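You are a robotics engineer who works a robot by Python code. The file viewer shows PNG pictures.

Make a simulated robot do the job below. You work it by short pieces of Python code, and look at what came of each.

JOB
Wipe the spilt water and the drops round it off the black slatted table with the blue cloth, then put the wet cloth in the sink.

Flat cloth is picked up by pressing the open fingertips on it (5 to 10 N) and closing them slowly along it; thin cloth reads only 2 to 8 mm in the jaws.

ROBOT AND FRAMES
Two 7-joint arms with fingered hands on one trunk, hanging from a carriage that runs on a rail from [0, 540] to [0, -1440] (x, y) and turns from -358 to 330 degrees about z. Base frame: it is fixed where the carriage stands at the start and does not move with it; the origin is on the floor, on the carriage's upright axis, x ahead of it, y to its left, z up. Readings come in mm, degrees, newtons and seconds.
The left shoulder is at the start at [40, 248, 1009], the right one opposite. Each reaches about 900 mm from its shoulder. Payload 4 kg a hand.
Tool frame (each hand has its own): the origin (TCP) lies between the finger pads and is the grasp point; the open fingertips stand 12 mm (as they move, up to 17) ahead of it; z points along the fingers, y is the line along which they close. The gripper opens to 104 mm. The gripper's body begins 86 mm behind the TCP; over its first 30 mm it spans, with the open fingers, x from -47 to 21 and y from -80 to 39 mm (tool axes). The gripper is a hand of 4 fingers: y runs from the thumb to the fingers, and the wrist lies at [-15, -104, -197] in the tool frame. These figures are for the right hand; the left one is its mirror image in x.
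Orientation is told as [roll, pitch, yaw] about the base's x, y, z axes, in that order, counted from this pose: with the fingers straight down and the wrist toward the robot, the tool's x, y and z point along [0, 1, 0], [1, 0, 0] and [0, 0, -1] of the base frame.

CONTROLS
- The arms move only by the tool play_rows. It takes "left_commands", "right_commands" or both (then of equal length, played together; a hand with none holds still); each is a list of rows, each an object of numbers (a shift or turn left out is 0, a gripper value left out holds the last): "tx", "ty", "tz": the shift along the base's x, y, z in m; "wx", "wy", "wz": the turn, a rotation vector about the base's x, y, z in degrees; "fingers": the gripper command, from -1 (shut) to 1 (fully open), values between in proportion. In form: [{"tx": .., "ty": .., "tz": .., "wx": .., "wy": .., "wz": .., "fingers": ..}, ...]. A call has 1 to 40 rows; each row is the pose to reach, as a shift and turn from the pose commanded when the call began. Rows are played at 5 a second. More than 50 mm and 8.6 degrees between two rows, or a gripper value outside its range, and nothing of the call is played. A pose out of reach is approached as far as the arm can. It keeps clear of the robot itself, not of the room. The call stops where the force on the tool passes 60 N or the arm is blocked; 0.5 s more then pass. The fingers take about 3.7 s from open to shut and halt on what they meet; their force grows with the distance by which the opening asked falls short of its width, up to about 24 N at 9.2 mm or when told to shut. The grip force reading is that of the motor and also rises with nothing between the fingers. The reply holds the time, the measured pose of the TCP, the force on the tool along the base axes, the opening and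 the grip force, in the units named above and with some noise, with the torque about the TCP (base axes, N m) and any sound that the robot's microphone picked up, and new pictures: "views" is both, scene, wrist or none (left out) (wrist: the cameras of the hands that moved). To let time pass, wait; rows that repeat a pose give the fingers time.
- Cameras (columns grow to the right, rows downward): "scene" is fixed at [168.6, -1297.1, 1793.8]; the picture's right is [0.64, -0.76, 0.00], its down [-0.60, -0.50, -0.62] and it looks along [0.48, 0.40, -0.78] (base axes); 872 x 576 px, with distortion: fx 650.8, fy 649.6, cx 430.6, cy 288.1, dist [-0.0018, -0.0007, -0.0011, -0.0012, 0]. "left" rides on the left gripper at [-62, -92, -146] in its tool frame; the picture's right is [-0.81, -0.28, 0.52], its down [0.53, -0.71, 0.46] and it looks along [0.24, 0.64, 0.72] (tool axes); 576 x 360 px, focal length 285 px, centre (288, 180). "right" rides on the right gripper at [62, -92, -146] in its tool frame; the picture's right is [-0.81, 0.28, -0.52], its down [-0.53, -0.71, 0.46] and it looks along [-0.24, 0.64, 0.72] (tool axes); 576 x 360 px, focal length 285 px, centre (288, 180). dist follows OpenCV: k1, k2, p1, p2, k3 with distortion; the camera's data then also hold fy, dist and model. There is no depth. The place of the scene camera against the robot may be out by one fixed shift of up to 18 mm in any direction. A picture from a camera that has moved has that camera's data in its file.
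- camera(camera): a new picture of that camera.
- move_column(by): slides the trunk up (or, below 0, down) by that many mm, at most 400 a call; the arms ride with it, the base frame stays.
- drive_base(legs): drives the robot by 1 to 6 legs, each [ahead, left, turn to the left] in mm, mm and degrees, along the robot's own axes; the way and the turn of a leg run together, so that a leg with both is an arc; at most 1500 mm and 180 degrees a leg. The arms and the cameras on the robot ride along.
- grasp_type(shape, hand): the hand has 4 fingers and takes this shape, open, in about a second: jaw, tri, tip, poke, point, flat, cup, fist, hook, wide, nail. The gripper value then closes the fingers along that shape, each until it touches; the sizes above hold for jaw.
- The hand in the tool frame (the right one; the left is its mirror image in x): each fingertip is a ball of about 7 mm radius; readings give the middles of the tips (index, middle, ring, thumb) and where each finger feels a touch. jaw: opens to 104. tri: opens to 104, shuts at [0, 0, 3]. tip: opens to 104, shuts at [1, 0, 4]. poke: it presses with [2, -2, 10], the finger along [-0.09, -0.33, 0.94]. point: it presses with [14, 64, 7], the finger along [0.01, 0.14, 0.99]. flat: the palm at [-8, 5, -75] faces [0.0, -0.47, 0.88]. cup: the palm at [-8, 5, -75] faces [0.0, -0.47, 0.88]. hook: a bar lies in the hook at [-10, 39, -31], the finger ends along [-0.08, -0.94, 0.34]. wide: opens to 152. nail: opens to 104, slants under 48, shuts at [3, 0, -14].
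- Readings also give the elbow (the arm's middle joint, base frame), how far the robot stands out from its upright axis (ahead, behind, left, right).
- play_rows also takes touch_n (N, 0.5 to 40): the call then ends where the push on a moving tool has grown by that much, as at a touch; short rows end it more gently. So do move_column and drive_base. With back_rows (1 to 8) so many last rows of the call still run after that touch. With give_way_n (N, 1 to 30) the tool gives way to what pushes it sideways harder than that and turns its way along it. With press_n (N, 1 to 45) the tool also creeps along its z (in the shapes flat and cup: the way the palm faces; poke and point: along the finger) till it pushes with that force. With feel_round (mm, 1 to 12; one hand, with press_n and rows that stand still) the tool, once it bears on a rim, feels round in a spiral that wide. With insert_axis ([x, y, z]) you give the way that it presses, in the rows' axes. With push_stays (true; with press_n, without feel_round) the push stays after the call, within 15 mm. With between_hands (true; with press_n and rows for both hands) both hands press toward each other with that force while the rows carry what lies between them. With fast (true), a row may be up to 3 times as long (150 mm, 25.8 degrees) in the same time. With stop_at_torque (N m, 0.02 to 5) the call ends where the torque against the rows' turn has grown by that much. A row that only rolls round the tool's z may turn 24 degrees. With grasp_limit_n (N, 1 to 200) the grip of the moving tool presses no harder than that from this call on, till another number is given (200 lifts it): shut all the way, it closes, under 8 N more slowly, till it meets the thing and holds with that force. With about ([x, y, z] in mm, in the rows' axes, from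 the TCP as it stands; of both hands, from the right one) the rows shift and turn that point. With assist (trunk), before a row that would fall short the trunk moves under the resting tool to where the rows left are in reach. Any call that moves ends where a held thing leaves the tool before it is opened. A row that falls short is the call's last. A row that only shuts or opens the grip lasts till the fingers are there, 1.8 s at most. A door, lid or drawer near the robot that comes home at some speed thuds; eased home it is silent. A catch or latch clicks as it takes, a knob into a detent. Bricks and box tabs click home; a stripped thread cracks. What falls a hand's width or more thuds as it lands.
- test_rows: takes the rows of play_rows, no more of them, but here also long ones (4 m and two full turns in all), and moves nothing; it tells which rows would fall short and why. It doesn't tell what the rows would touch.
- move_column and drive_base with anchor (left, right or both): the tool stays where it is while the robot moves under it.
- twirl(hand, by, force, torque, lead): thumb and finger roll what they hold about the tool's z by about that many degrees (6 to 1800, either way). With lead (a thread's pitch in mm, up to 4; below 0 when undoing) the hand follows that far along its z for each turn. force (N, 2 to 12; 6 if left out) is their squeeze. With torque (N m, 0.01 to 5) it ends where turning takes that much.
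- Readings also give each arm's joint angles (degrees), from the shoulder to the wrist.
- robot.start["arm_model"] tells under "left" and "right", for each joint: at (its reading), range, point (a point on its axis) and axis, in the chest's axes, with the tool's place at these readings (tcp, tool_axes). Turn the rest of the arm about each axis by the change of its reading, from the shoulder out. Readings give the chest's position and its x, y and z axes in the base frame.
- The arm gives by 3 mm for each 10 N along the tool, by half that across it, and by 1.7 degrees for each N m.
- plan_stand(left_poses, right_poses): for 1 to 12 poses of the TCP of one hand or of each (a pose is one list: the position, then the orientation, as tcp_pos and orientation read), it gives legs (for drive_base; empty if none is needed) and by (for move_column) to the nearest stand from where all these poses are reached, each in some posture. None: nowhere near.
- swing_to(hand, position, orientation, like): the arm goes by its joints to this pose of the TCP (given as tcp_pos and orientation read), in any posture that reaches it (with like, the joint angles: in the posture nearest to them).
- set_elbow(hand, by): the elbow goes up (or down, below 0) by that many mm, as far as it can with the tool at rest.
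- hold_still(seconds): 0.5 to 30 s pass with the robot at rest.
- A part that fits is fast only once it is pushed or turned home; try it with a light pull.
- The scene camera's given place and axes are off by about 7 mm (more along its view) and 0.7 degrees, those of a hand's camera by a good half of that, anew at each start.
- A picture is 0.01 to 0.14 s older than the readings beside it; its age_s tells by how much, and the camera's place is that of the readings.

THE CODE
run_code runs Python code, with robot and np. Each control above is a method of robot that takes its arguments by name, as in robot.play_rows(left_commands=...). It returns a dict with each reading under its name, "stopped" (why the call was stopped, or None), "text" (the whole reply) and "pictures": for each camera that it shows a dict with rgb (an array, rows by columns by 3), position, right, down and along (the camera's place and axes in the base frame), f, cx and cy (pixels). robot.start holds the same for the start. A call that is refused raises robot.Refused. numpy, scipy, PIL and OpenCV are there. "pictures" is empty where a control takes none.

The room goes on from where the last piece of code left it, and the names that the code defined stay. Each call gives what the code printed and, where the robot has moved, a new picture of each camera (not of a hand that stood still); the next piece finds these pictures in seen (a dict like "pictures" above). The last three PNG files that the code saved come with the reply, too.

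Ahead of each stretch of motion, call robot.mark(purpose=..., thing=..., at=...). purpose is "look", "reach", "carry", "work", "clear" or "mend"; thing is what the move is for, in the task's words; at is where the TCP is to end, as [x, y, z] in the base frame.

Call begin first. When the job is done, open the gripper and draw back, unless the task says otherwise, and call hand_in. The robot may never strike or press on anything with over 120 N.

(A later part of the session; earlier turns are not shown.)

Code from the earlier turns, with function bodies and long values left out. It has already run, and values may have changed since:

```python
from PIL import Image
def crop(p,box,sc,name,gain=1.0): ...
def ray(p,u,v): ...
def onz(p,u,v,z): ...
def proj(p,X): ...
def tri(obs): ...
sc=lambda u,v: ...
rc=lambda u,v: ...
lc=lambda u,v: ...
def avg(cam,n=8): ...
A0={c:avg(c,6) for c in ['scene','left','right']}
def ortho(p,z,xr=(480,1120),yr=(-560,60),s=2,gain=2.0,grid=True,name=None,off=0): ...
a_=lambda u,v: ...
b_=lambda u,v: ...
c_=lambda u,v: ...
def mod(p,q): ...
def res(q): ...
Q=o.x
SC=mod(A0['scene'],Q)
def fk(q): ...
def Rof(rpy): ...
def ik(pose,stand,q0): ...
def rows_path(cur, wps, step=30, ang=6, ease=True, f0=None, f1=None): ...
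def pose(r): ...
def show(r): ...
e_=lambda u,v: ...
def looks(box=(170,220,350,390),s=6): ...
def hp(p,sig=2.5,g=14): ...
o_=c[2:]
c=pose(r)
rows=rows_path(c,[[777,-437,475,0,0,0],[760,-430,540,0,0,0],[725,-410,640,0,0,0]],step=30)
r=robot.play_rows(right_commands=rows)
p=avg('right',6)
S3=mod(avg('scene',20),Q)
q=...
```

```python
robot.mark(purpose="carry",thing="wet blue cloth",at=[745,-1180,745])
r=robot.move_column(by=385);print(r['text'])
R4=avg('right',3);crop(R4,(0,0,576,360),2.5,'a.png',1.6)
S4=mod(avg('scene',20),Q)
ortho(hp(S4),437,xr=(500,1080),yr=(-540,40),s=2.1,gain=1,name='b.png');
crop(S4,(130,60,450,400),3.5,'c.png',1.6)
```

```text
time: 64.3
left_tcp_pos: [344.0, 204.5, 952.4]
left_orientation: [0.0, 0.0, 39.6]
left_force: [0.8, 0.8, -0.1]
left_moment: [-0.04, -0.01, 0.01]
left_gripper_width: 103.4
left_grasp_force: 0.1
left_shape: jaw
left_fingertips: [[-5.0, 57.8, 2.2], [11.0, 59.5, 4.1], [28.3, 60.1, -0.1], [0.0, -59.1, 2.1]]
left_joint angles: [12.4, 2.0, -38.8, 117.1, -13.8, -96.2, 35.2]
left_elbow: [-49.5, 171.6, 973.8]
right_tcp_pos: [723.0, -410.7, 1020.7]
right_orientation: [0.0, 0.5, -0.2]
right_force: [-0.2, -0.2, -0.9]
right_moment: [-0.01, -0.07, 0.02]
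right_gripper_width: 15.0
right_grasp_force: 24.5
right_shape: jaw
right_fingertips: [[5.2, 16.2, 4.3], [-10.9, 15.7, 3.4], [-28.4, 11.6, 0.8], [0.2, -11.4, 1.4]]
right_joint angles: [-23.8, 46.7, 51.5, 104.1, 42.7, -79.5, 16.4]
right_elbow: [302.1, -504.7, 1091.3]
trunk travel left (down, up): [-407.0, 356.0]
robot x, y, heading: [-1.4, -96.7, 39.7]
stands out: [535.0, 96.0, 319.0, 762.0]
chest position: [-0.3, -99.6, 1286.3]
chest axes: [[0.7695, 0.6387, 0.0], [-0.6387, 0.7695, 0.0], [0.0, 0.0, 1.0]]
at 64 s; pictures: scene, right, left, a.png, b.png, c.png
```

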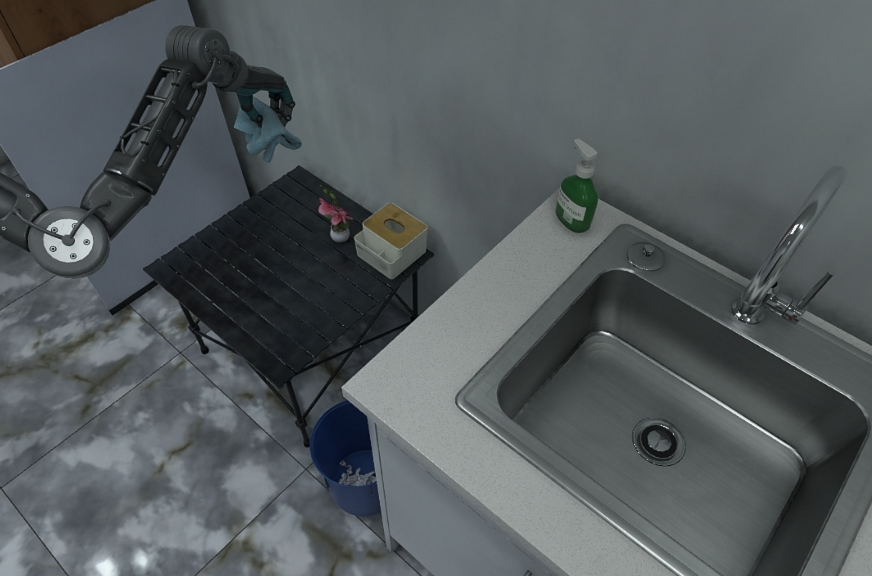

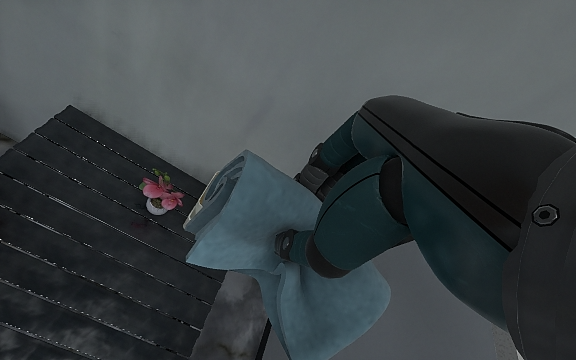

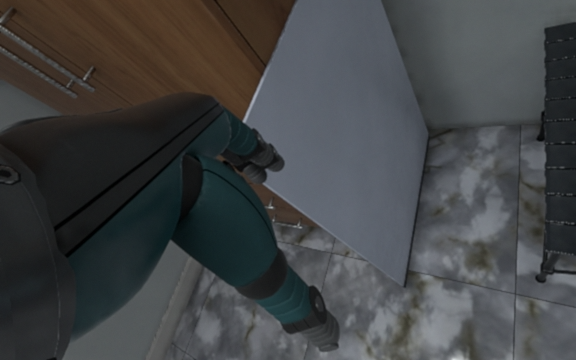

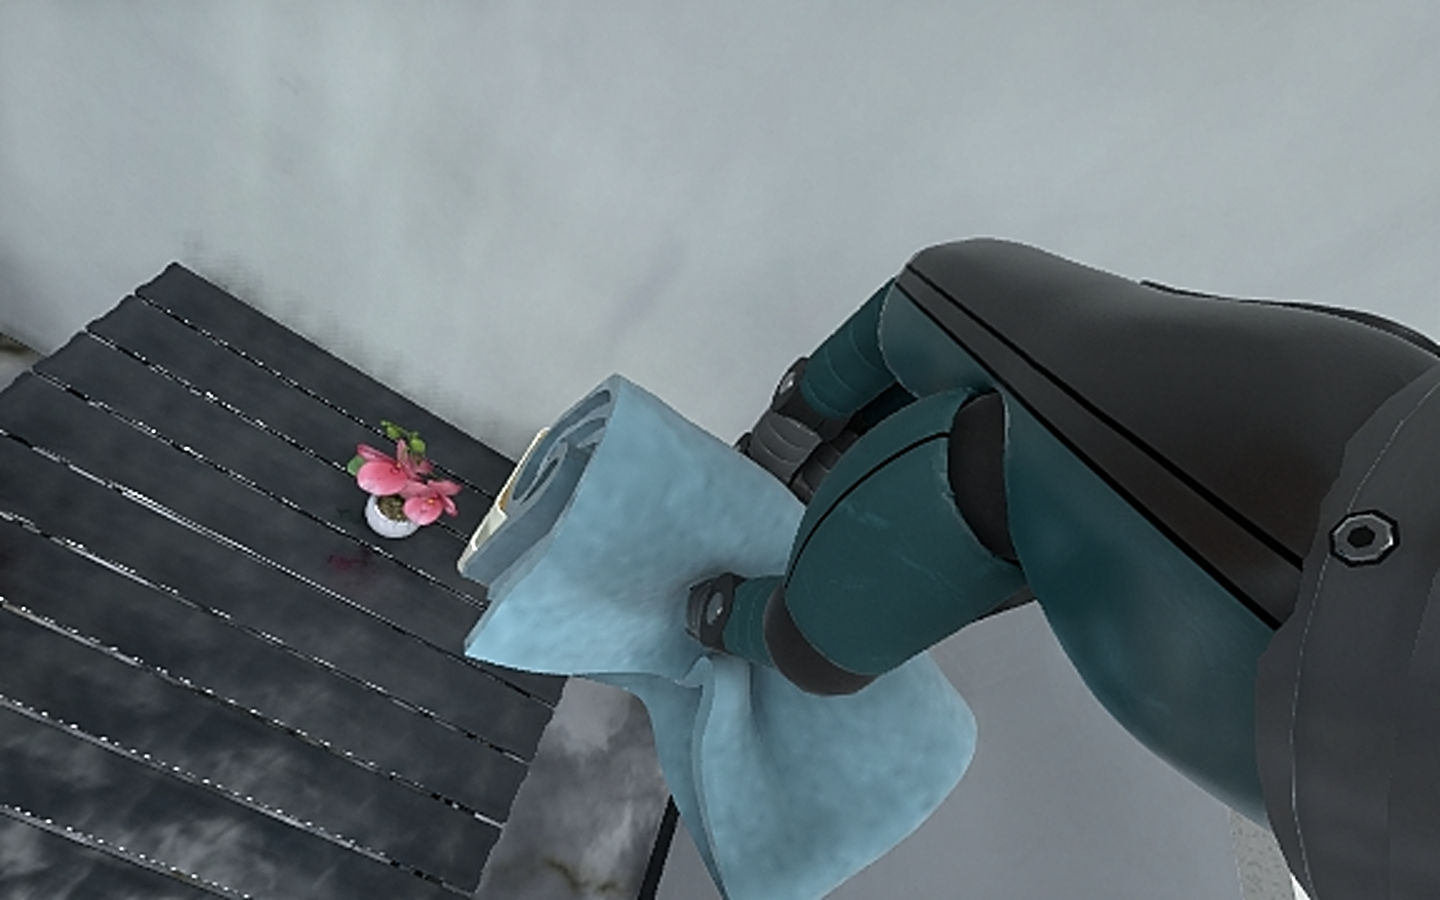

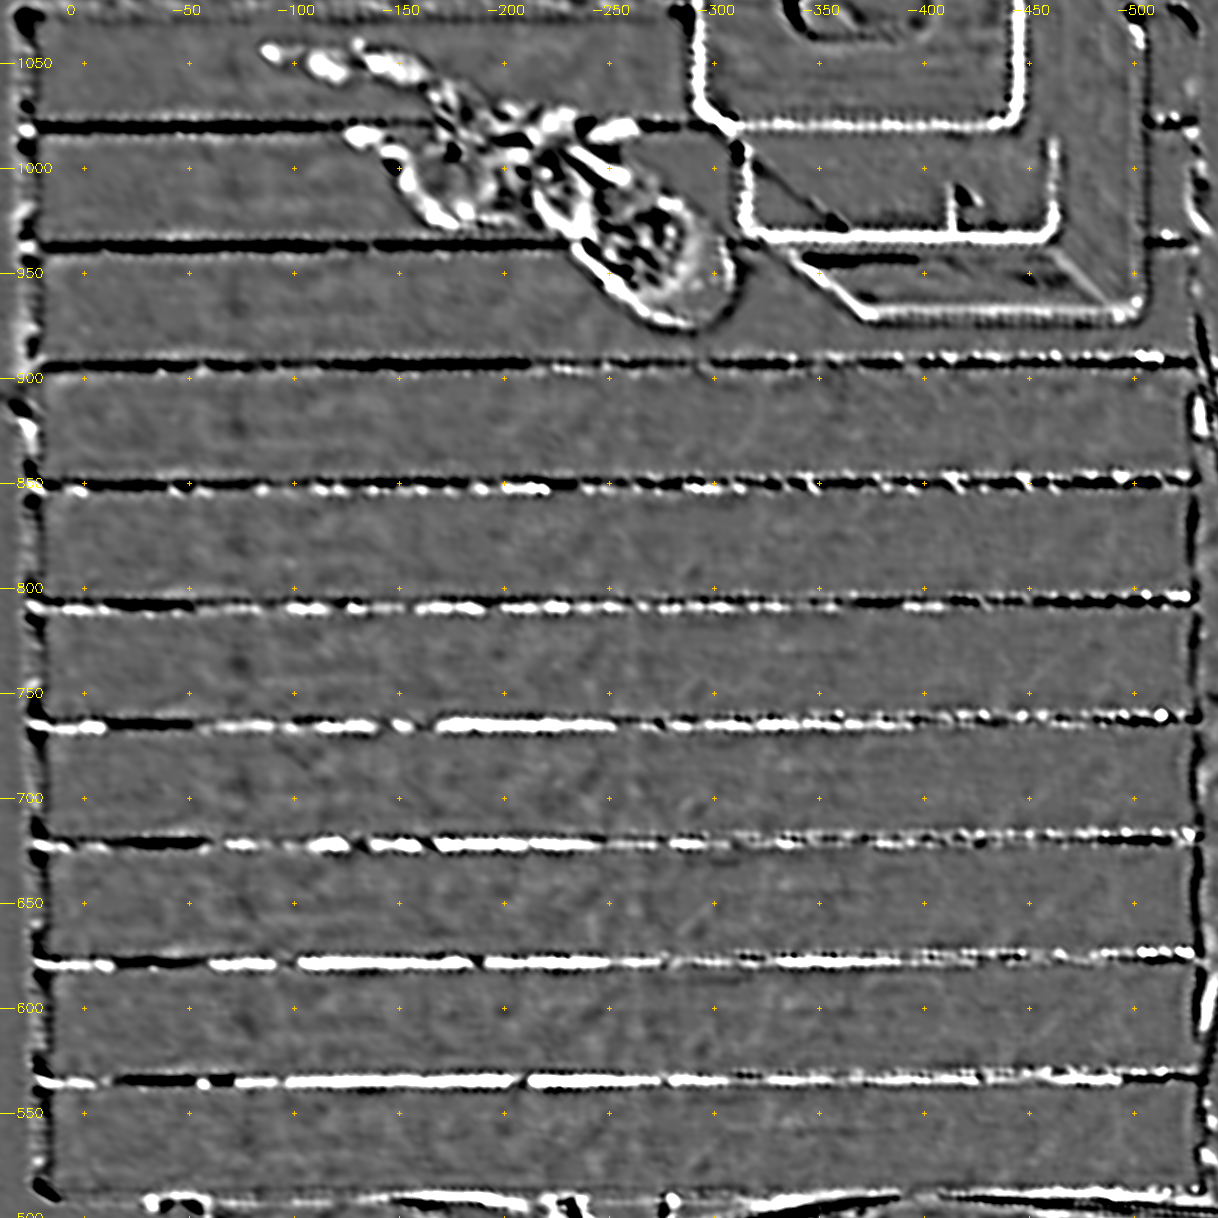

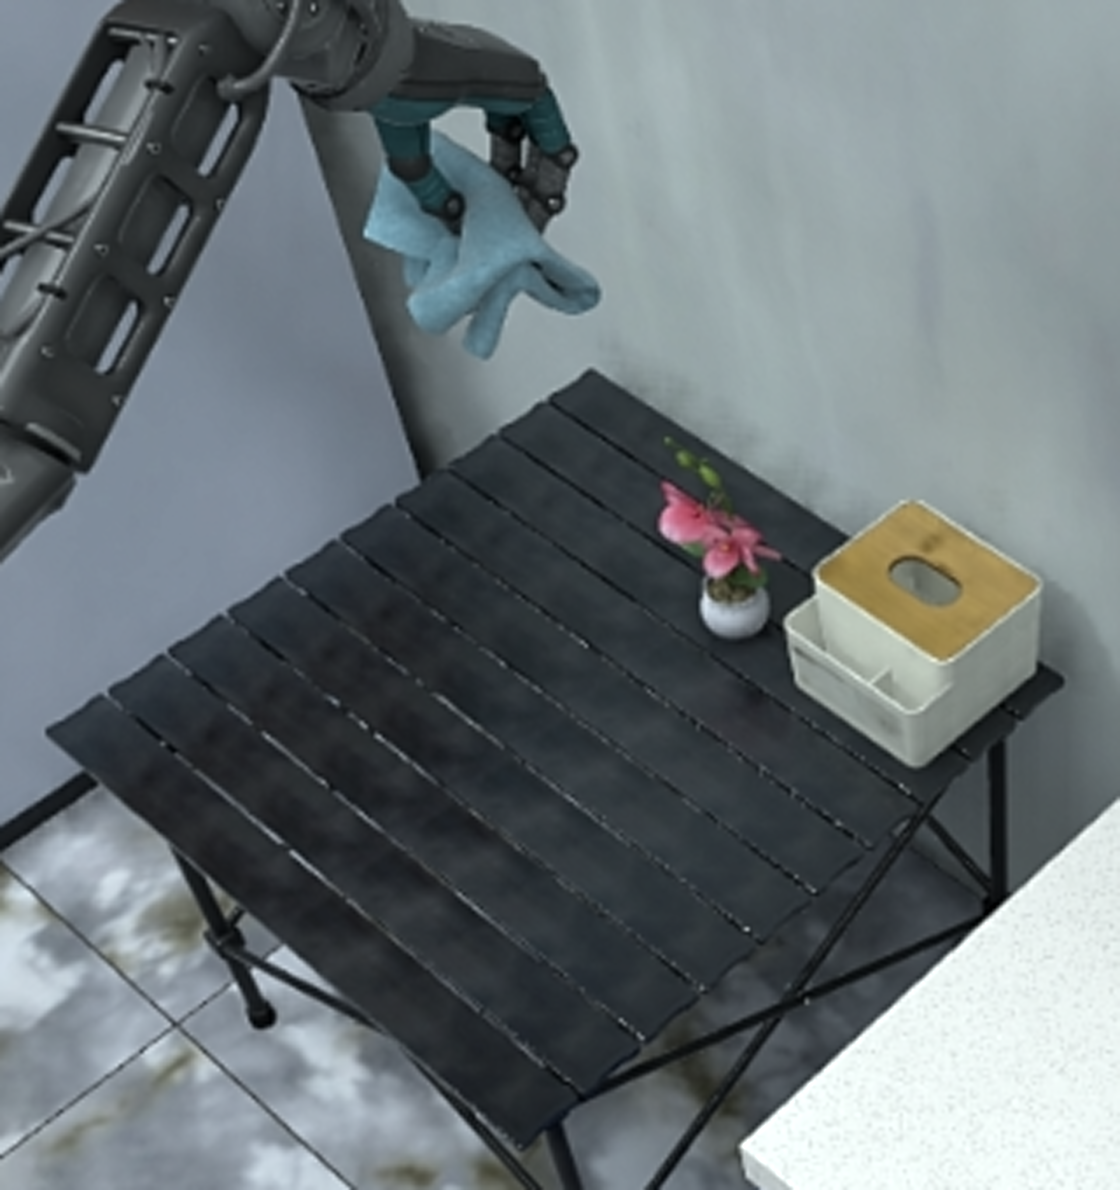

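```python
o,d=ray(R4,1294/2.5,885/2.5);e=o+d*(-865-o[1])/d[1];print('counter edge',e)
assert e[2]<925
robot.mark(purpose="carry",thing="wet blue cloth",at=[745,-1180,745])
h=np.radians(39.7);L=755
r=robot.drive_base(legs=[[float(-L*np.sin(h)),float(-L*np.cos(h)),0]]);show(r)
R5=avg('right',3);crop(R5,(0,0,576,360),2.5,'a.png',1.4)
```

```text
counter edge [ 810.18810424 -865.          917.97980984]
time: 68.5
right_tcp_pos: [724.0, -1161.0, 1019.6]
right_orientation: [-0.1, 0.4, -0.1]
right_force: [0.2, 0.3, 0.0]
right_moment: [0.0, 0.0, 0.02]
right_gripper_width: 15.0
right_grasp_force: 23.8
right_shape: jaw
right_fingertips: [[5.2, 16.2, 4.3], [-10.9, 15.7, 3.4], [-28.4, 11.6, 0.8], [0.2, -11.4, 1.4]]
right_joint angles: [-23.8, 46.8, 51.5, 104.1, 42.8, -79.5, 16.4]
right_elbow: [298.2, -1252.4, 1089.3]
trunk travel left (down, up): [-407.0, 356.0]
robot x, y, heading: [2.8, -848.5, 39.7]
stands out: [536.0, 95.0, 319.0, 762.0]
chest position: [0.6, -850.1, 1284.8] 
stopped: None
at 68 s; pictures: scene, right, left, a.png
```

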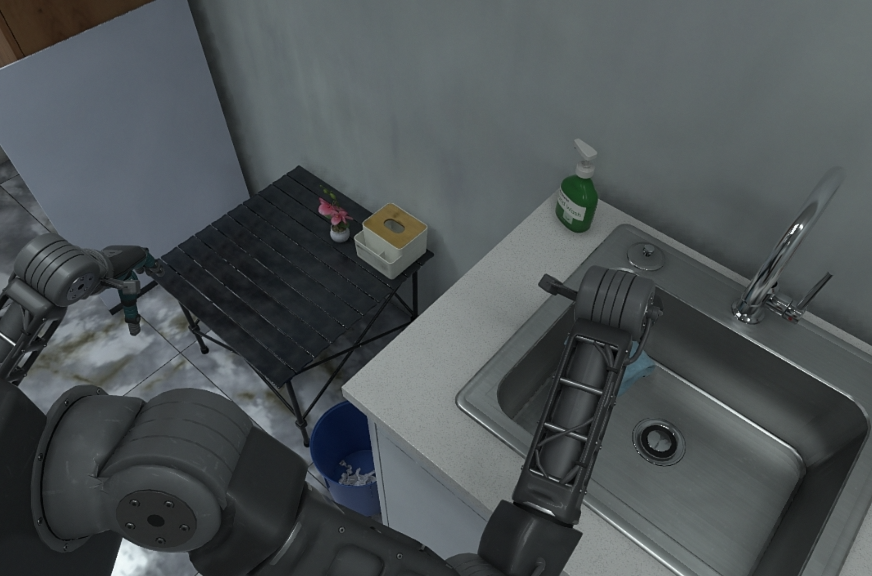

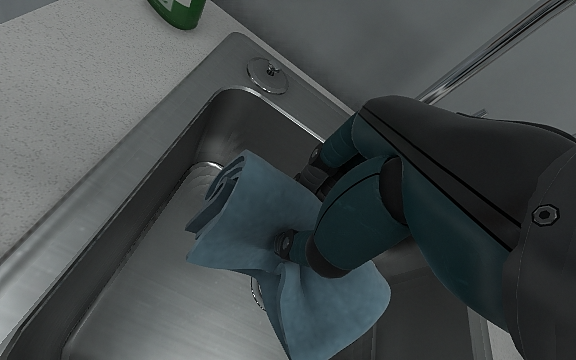

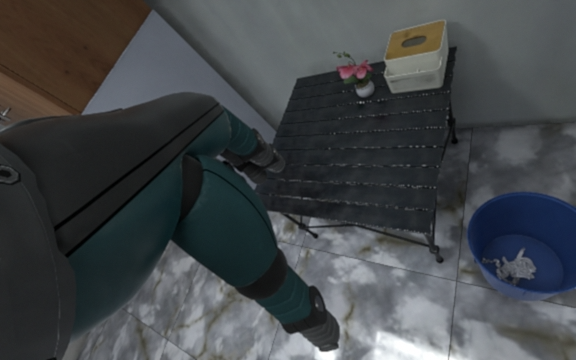

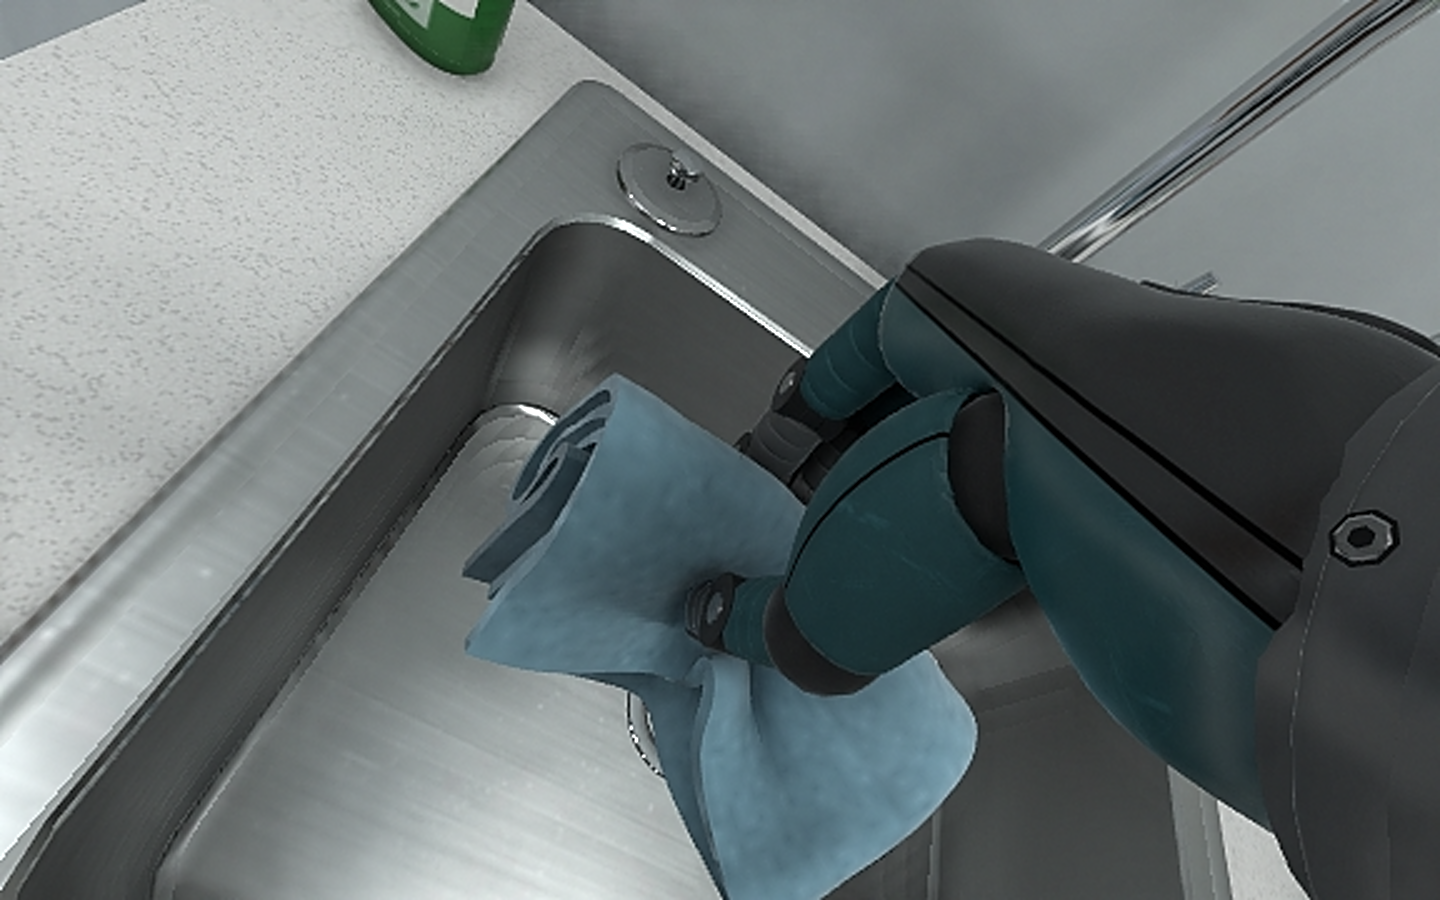

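```python
print('plug',tri([(R5,*c_(669,189)),(SC,*b_(830,327))]))
print('rim corner',tri([(R5,*c_(580,218)),(SC,*b_(762,357))]))
print('floor corner',tri([(R5,*c_(505,408)),(SC,*b_(718,511))]))
for z in [690,705,720,735]:
    cen=onz(SC,*b_(861,772),z);rad=np.linalg.norm(onz(SC,*b_(797,765),z)-cen)
    print(z,cen.round(),round(rad,1),[round(np.linalg.norm(onz(R5,*c_(*uv),z)-cen),1) for uv in [(627,700),(635,745),(660,775)]],
      'left floor edge',onz(R5,*c_(330,625),z).round(),onz(SC,*b_(600,620),z).round(),'near',onz(R5,*c_(160,890),z).round())
print('left rim',onz(R5,*c_(300,510),905),onz(R5,*c_(60,815),905))
c=pose(r)
rowsD=rows_path(c,[[738,-1170,950,0,4,0],[758,-1182,850,0,10,0],[765,-1185,770,0,13,0]],step=30)
print(robot.test_rows(right_commands=rowsD+[dict(rowsD[-1],tz=(715-c[2])/1000)])['text'])
q=np.array(r['right_joint angles'])
for w in [[758,-1182,850,0,10,0],[765,-1185,770,0,13,0],[765,-1185,730,0,13,0]]:
    q,e,el,wr,d=ik(w,(-850,39.7,1285),q);print(w,q.round(),round(e,1),el.round(),wr.round(),round(d))
```

```text
plug (array([  962.5, -1092.7,   946.4]), [2.2, 2.2])
rim corner (array([  920.9, -1065.7,   929.7]), [1.2, 1.2])
floor corner (array([  899.2, -1082.5,   781.6]), [3.4, 3.4])
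690 [  829. -1274.   690.] 48.0 [np.float64(23.3), np.float64(44.3), np.float64(61.5)] left floor edge [  766. -1068.   690.] [  807. -1049.   690.] near [  626. -1075.   690.]
705 [  819. -1274.   705.] 47.3 [np.float64(24.1), np.float64(39.6), np.float64(54.2)] left floor edge [  762. -1069.   705.] [  798. -1052.   705.] near [  626. -1076.   705.]
720 [  810. -1274.   720.] 46.7 [np.float64(26.5), np.float64(35.8), np.float64(47.1)] left floor edge [  758. -1070.   720.] [  789. -1056.   720.] near [  626. -1077.   720.]
735 [  801. -1274.   735.] 46.0 [np.float64(30.2), np.float64(33.3), np.float64(40.6)] left floor edge [  754. -1071.   735.] [  780. -1059.   735.] near [  627. -1077.   735.]
left rim [  735.69381513 -1050.81803279   905.        ] [  635.92588533 -1054.23805053   905.        ]
every row is in reach
right fingertips at the last pose, as now bent (base frame): [[780.0, -1180.0, 709.0], [780.0, -1196.0, 710.0], [777.0, -1213.0, 713.0], [754.0, -1185.0, 717.0]]
[758, -1182, 850, 0, 10, 0] [-10.  46.  33.  74.  41. -66.   6.] 0.0 [  337. -1211.  1070.] [  689. -1197.  1062.] 577
[765, -1185, 770, 0, 13, 0] [  1.  44.  25.  56.  40. -57.  -1.] 0.0 [  364. -1176.  1062.] [  708. -1200.   986.] 626
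[765, -1185, 730, 0, 13, 0] [  6.  43.  22.  46.  39. -51.  -5.] 0.0 [  376. -1157.  1059.] [  708. -1200.   946.] 646
at 68 s; pictures: scene
```

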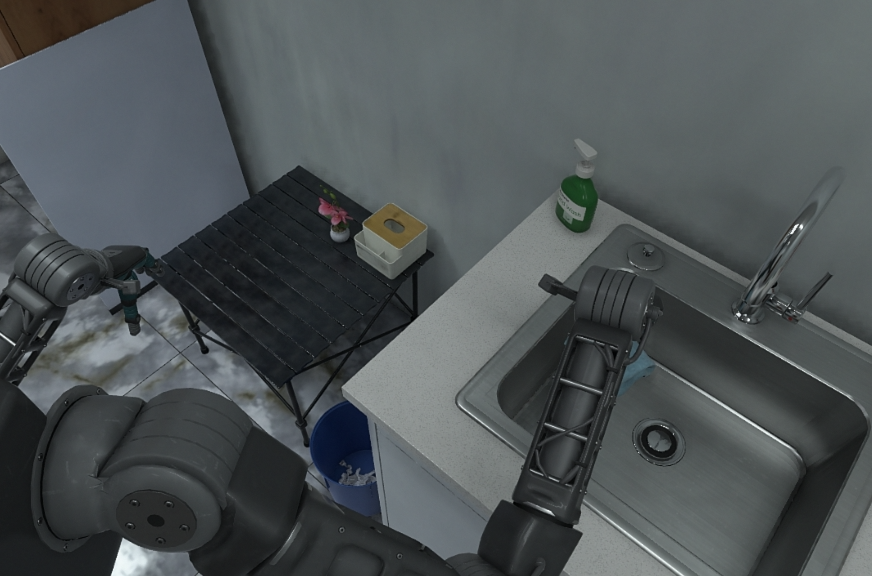

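```python
robot.mark(purpose="carry",thing="wet blue cloth",at=[752,-1185,750])
rowsD=rows_path(c,[[735,-1172,950,0,4,0],[750,-1183,870,0,10,0],[752,-1185,815,0,12,0]],step=30)
r=robot.play_rows(right_commands=rowsD);show(r)
if not r['stopped'] and np.linalg.norm(r['right_force'])<3:
    R6=robot.camera(camera='right')['pictures']['right'];crop(R6,(0,0,576,360),2,'a.png',1.4)
    r=robot.play_rows(right_commands=[dict(tz=-0.005*i) for i in range(1,20)],touch_n=2.5);show(r)
```

```text
time: 70.6
right_tcp_pos: [752.0, -1184.6, 816.5]
right_orientation: [-0.2, 11.7, -0.3]
right_force: [-0.3, 0.5, -0.6]
right_moment: [0.01, -0.04, 0.01]
right_gripper_width: 14.3
right_grasp_force: 23.8
right_shape: jaw
right_fingertips: [[5.1, 15.0, 3.9], [-11.3, 15.2, 2.8], [-28.4, 11.6, 0.8], [1.0, -12.4, 1.4]]
right_joint angles: [-9.9, 46.5, 28.8, 69.7, 42.4, -61.8, 6.5]
right_elbow: [337.9, -1211.1, 1070.2]
right joints allow a turn about the tool's z of: [100.0, -50.0]
trunk travel left (down, up): [-407.0, 356.0]
robot x, y, heading: [2.8, -848.8, 39.7]
stands out: [535.0, 94.0, 319.0, 805.0]
chest position: [-0.4, -849.7, 1284.9] 
stopped: None
time: 73.9
right_tcp_pos: [752.1, -1186.1, 765.5]
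right_orientation: [0.1, 12.3, -0.3]
right_force: [0.4, 0.0, 2.2]
right_moment: [0.02, -0.07, -0.01]
right_gripper_width: 12.3
right_grasp_force: 24.4
right_shape: jaw
right_fingertips: [[7.3, 13.8, 4.2], [-10.5, 13.6, 2.9], [-27.6, 10.0, 1.1], [1.2, -13.4, 2.3]]
right_joint angles: [-4.7, 44.7, 24.3, 60.3, 41.8, -55.8, 2.8]
right_elbow: [349.6, -1189.9, 1059.3]
right joints allow a turn about the tool's z of: [90.0, -40.0]
trunk travel left (down, up): [-407.0, 356.0]
robot x, y, heading: [2.8, -848.8, 39.7]
stands out: [535.0, 94.0, 318.0, 806.0]
chest position: [-0.0, -849.8, 1284.9]
stopped in row 12 (right hand): the force on the tool changed by as much as was asked; the commanded pose now lies on the row's line, as far along as the tool got 
stopped: stopped in row 12 (right hand): the force on the tool changed by as much as was asked; the commanded pose now lies on the row's line, as far along as the tool got
at 74 s; pictures: scene, right, a.png
```

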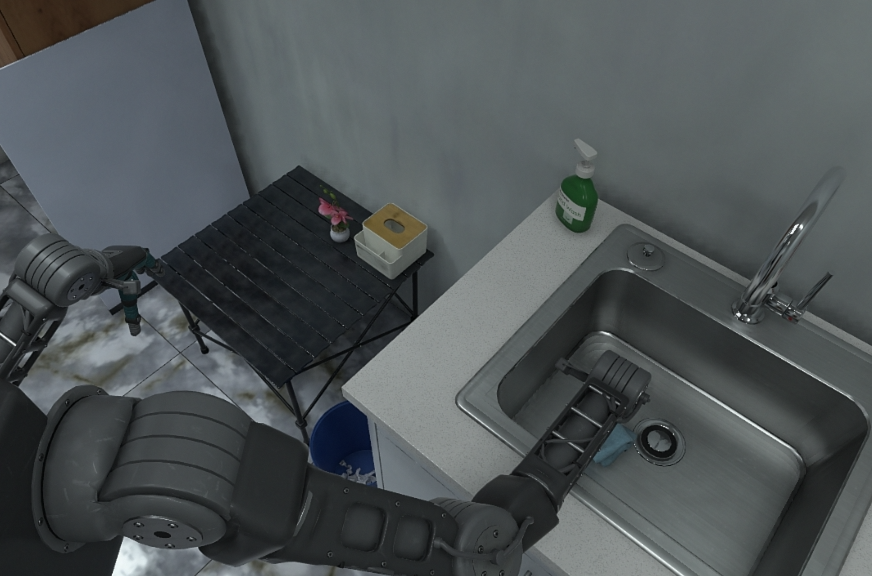

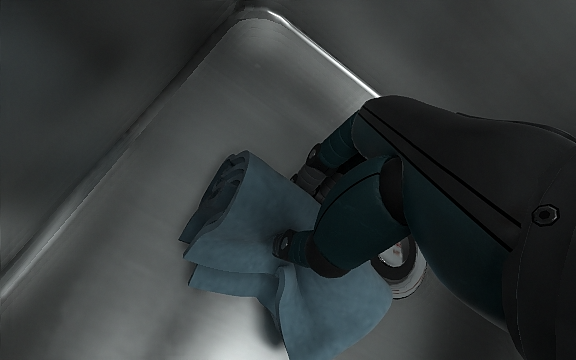

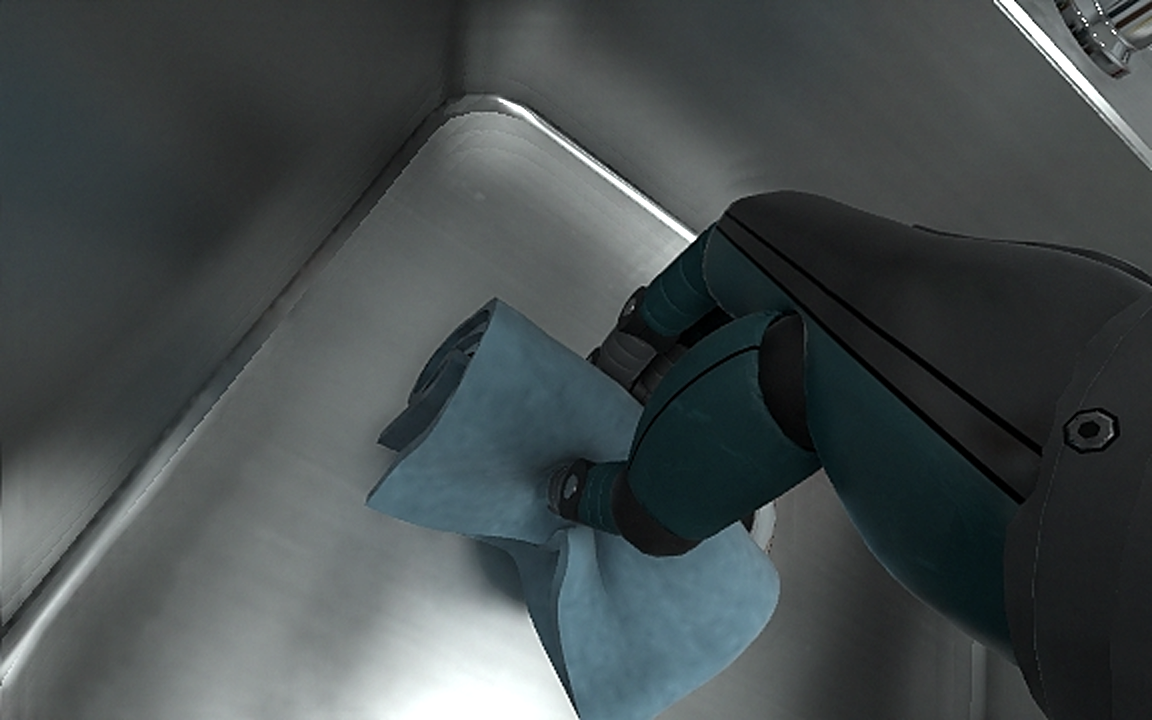

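```python
robot.mark(purpose="clear",thing="wet blue cloth",at=[750,-1183,860])
rows=[dict(tz=0.0016*i,fingers=float(-0.85+0.125*i)) for i in range(1,11)]
rows+=[dict(tz=z,fingers=f) for z,f in [(0.022,0.5),(0.034,0.6),(0.052,0.7),(0.075,0.8),(0.095,0.9)]]
r=robot.play_rows(right_commands=rows);show(r)
```

```text
time: 77.4
right_tcp_pos: [752.5, -1186.2, 860.0]
right_orientation: [0.1, 12.3, -0.3]
right_force: [0.3, 0.3, -0.4]
right_moment: [0.02, 0.01, 0.01]
right_gripper_width: 96.0
right_grasp_force: 0.0
right_shape: jaw
right_fingertips: [[5.9, 55.9, 3.8], [-10.9, 55.9, 4.0], [-27.7, 57.7, 1.4], [0.1, -56.8, 1.9]]
right_joint angles: [-11.9, 48.7, 32.3, 74.9, 43.6, -68.0, 8.1]
right_elbow: [341.3, -1221.1, 1081.6]
right joints allow a turn about the tool's z of: [110.0, -60.0]
trunk travel left (down, up): [-407.0, 356.0]
robot x, y, heading: [2.8, -848.8, 39.7]
stands out: [535.0, 94.0, 319.0, 815.0]
chest position: [-0.1, -849.7, 1284.9] 
stopped: None
at 77 s; pictures: scene, right
```

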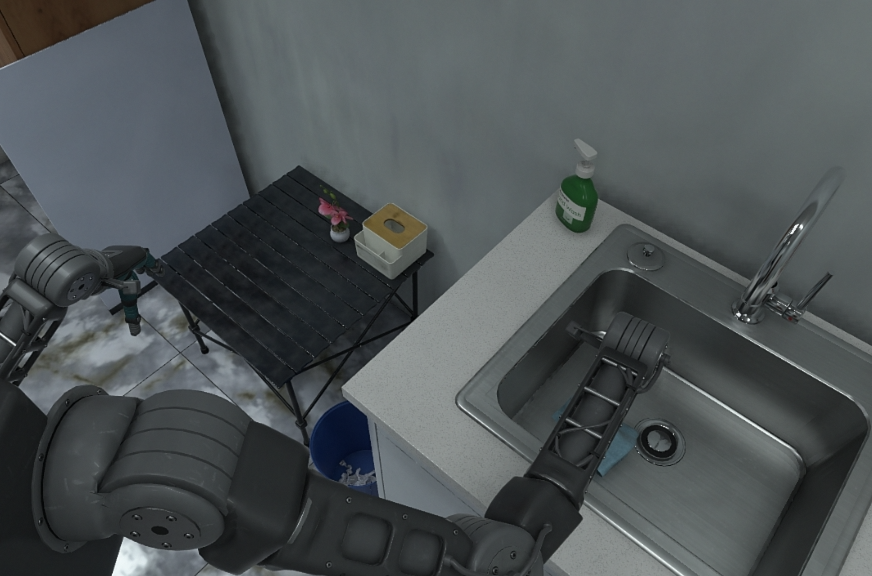

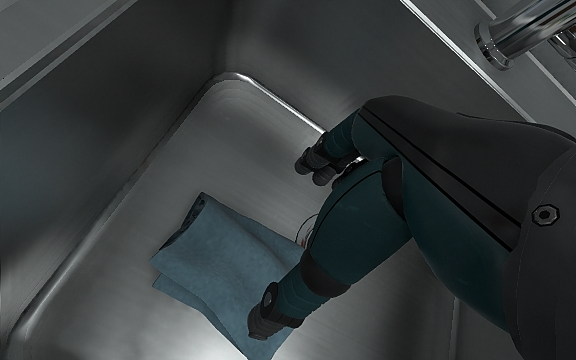

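```python
robot.mark(purpose="clear",thing="wet blue cloth",at=[610,-1095,1030])
c=pose(r)
rows=rows_path(c,[[735,-1175,955,0,7,0],[695,-1150,1010,0,3,5],[610,-1095,1030,0,0,15]],step=35,f0=0.9,f1=1)
t=robot.test_rows(right_commands=rows)['text'];print(t)
if t.startswith('every'):
    r=robot.play_rows(right_commands=rows);show(r)
S5=avg('scene',8)
Image.fromarray(np.clip(np.abs(S5['rgb']-A0['scene']['rgb'])*4,0,255).astype(np.uint8)).resize((1308,864)).save('a.png')
crop(S5,(130,130,720,520),2.3,'b.png',1.5)
```

```text
every row is in reach
right fingertips at the last pose, as now bent (base frame): [[662.0, -1073.0, 1027.0], [667.0, -1090.0, 1027.0], [672.0, -1106.0, 1030.0], [555.0, -1109.0, 1028.0]]
time: 79.8
right_tcp_pos: [610.3, -1094.3, 1031.5]
right_orientation: [-0.2, -0.2, 15.1]
right_force: [0.6, -0.6, 0.0]
right_moment: [-0.04, -0.02, -0.03]
right_gripper_width: 98.9
right_grasp_force: 0.2
right_shape: jaw
right_fingertips: [[6.1, 59.1, 3.4], [-10.9, 59.4, 4.1], [-27.4, 60.4, 0.7], [0.1, -59.5, 2.0]]
right_joint angles: [-32.2, 33.3, 57.2, 128.8, 48.4, -84.9, 9.2]
right_elbow: [222.0, -1250.2, 1059.2]
right joints allow a turn about the tool's z of: [60.0, -170.0]
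trunk travel left (down, up): [-407.0, 356.0]
robot x, y, heading: [2.8, -848.8, 39.7]
stands out: [535.0, 159.0, 319.0, 639.0]
chest position: [0.2, -850.3, 1286.3] 
stopped: None
at 80 s; pictures: scene, right, a.png, b.png
```

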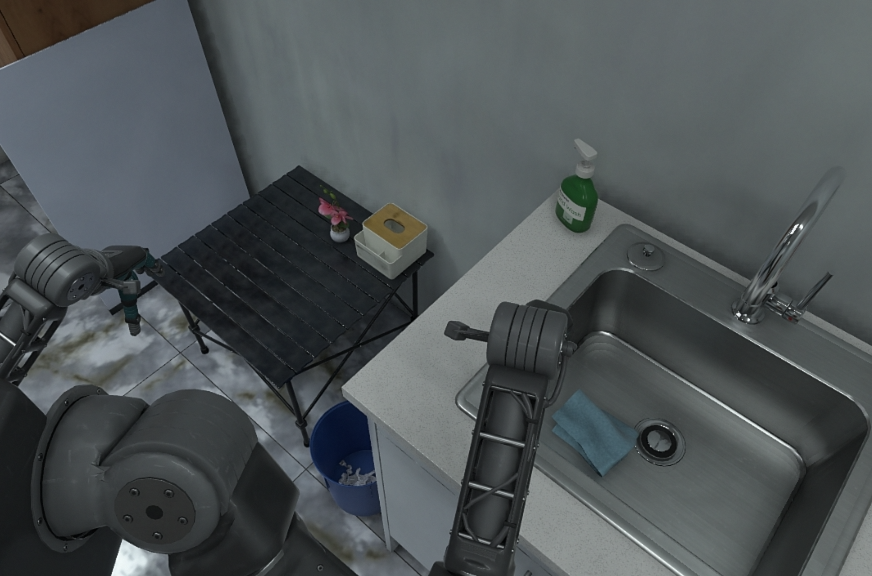

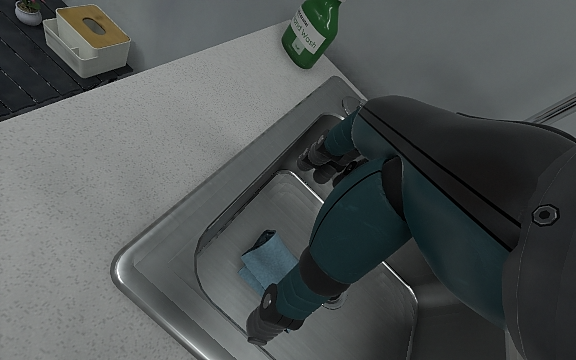

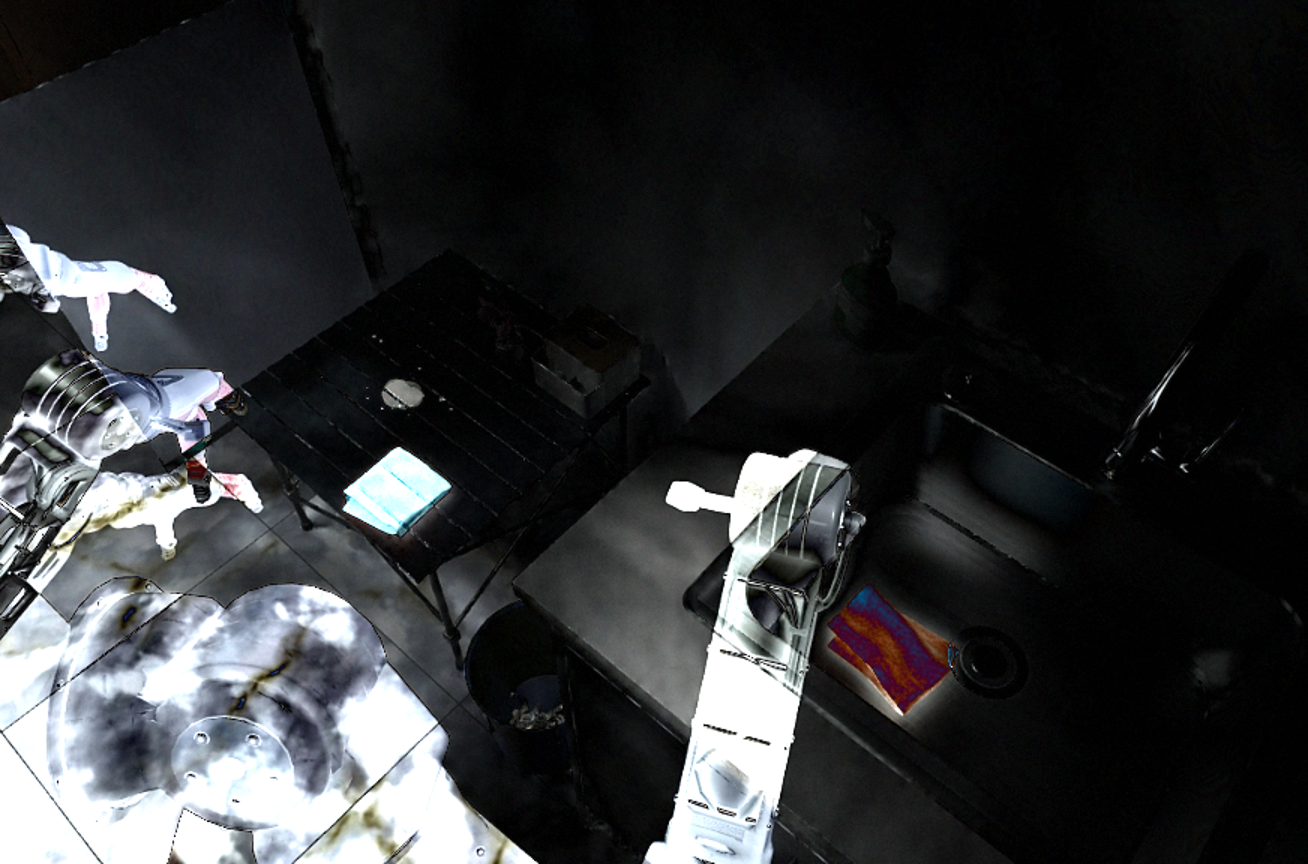

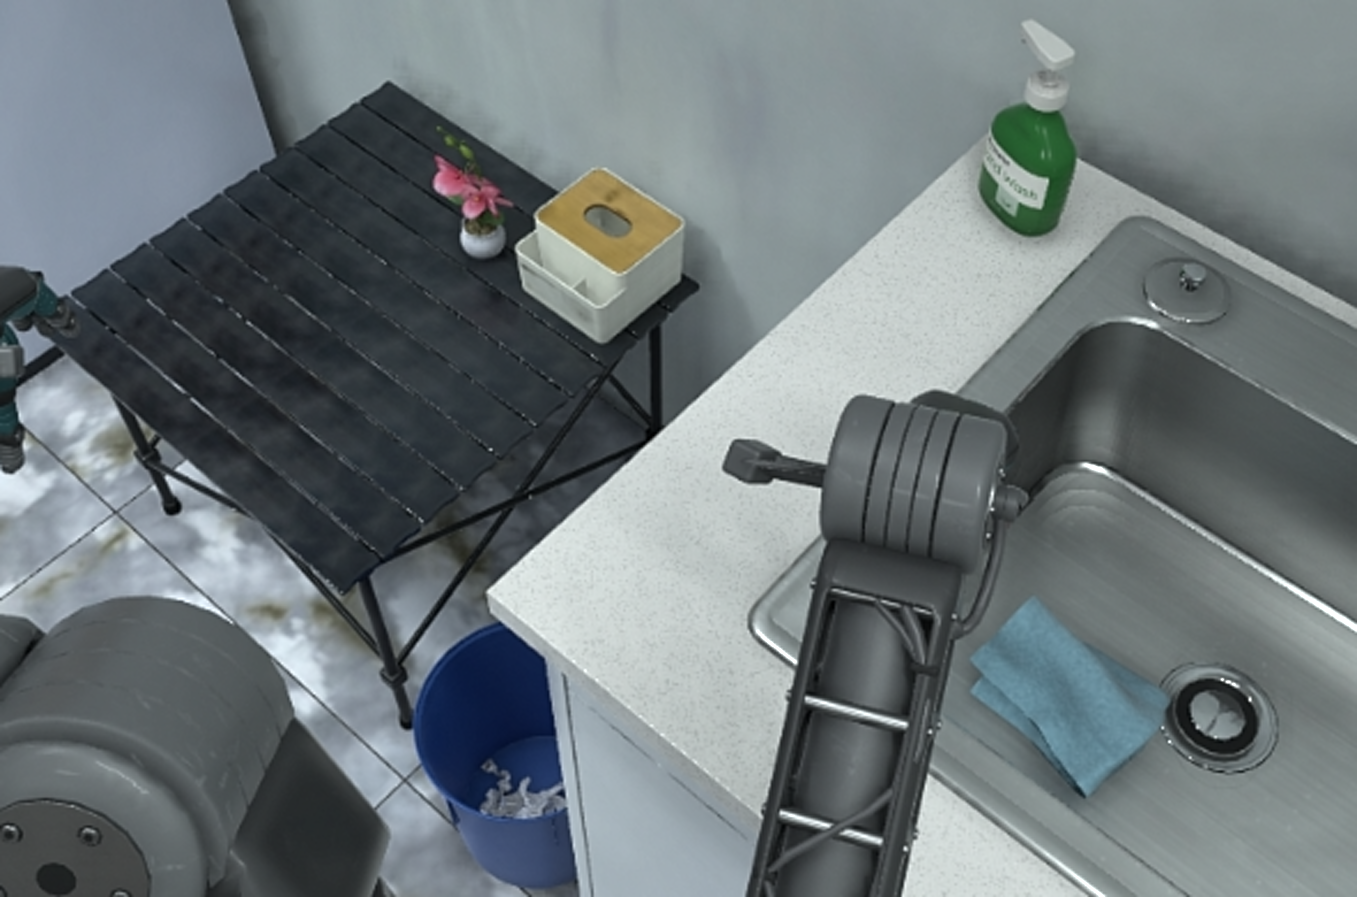

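Request:
hand_in()

```text
Handed in.
```

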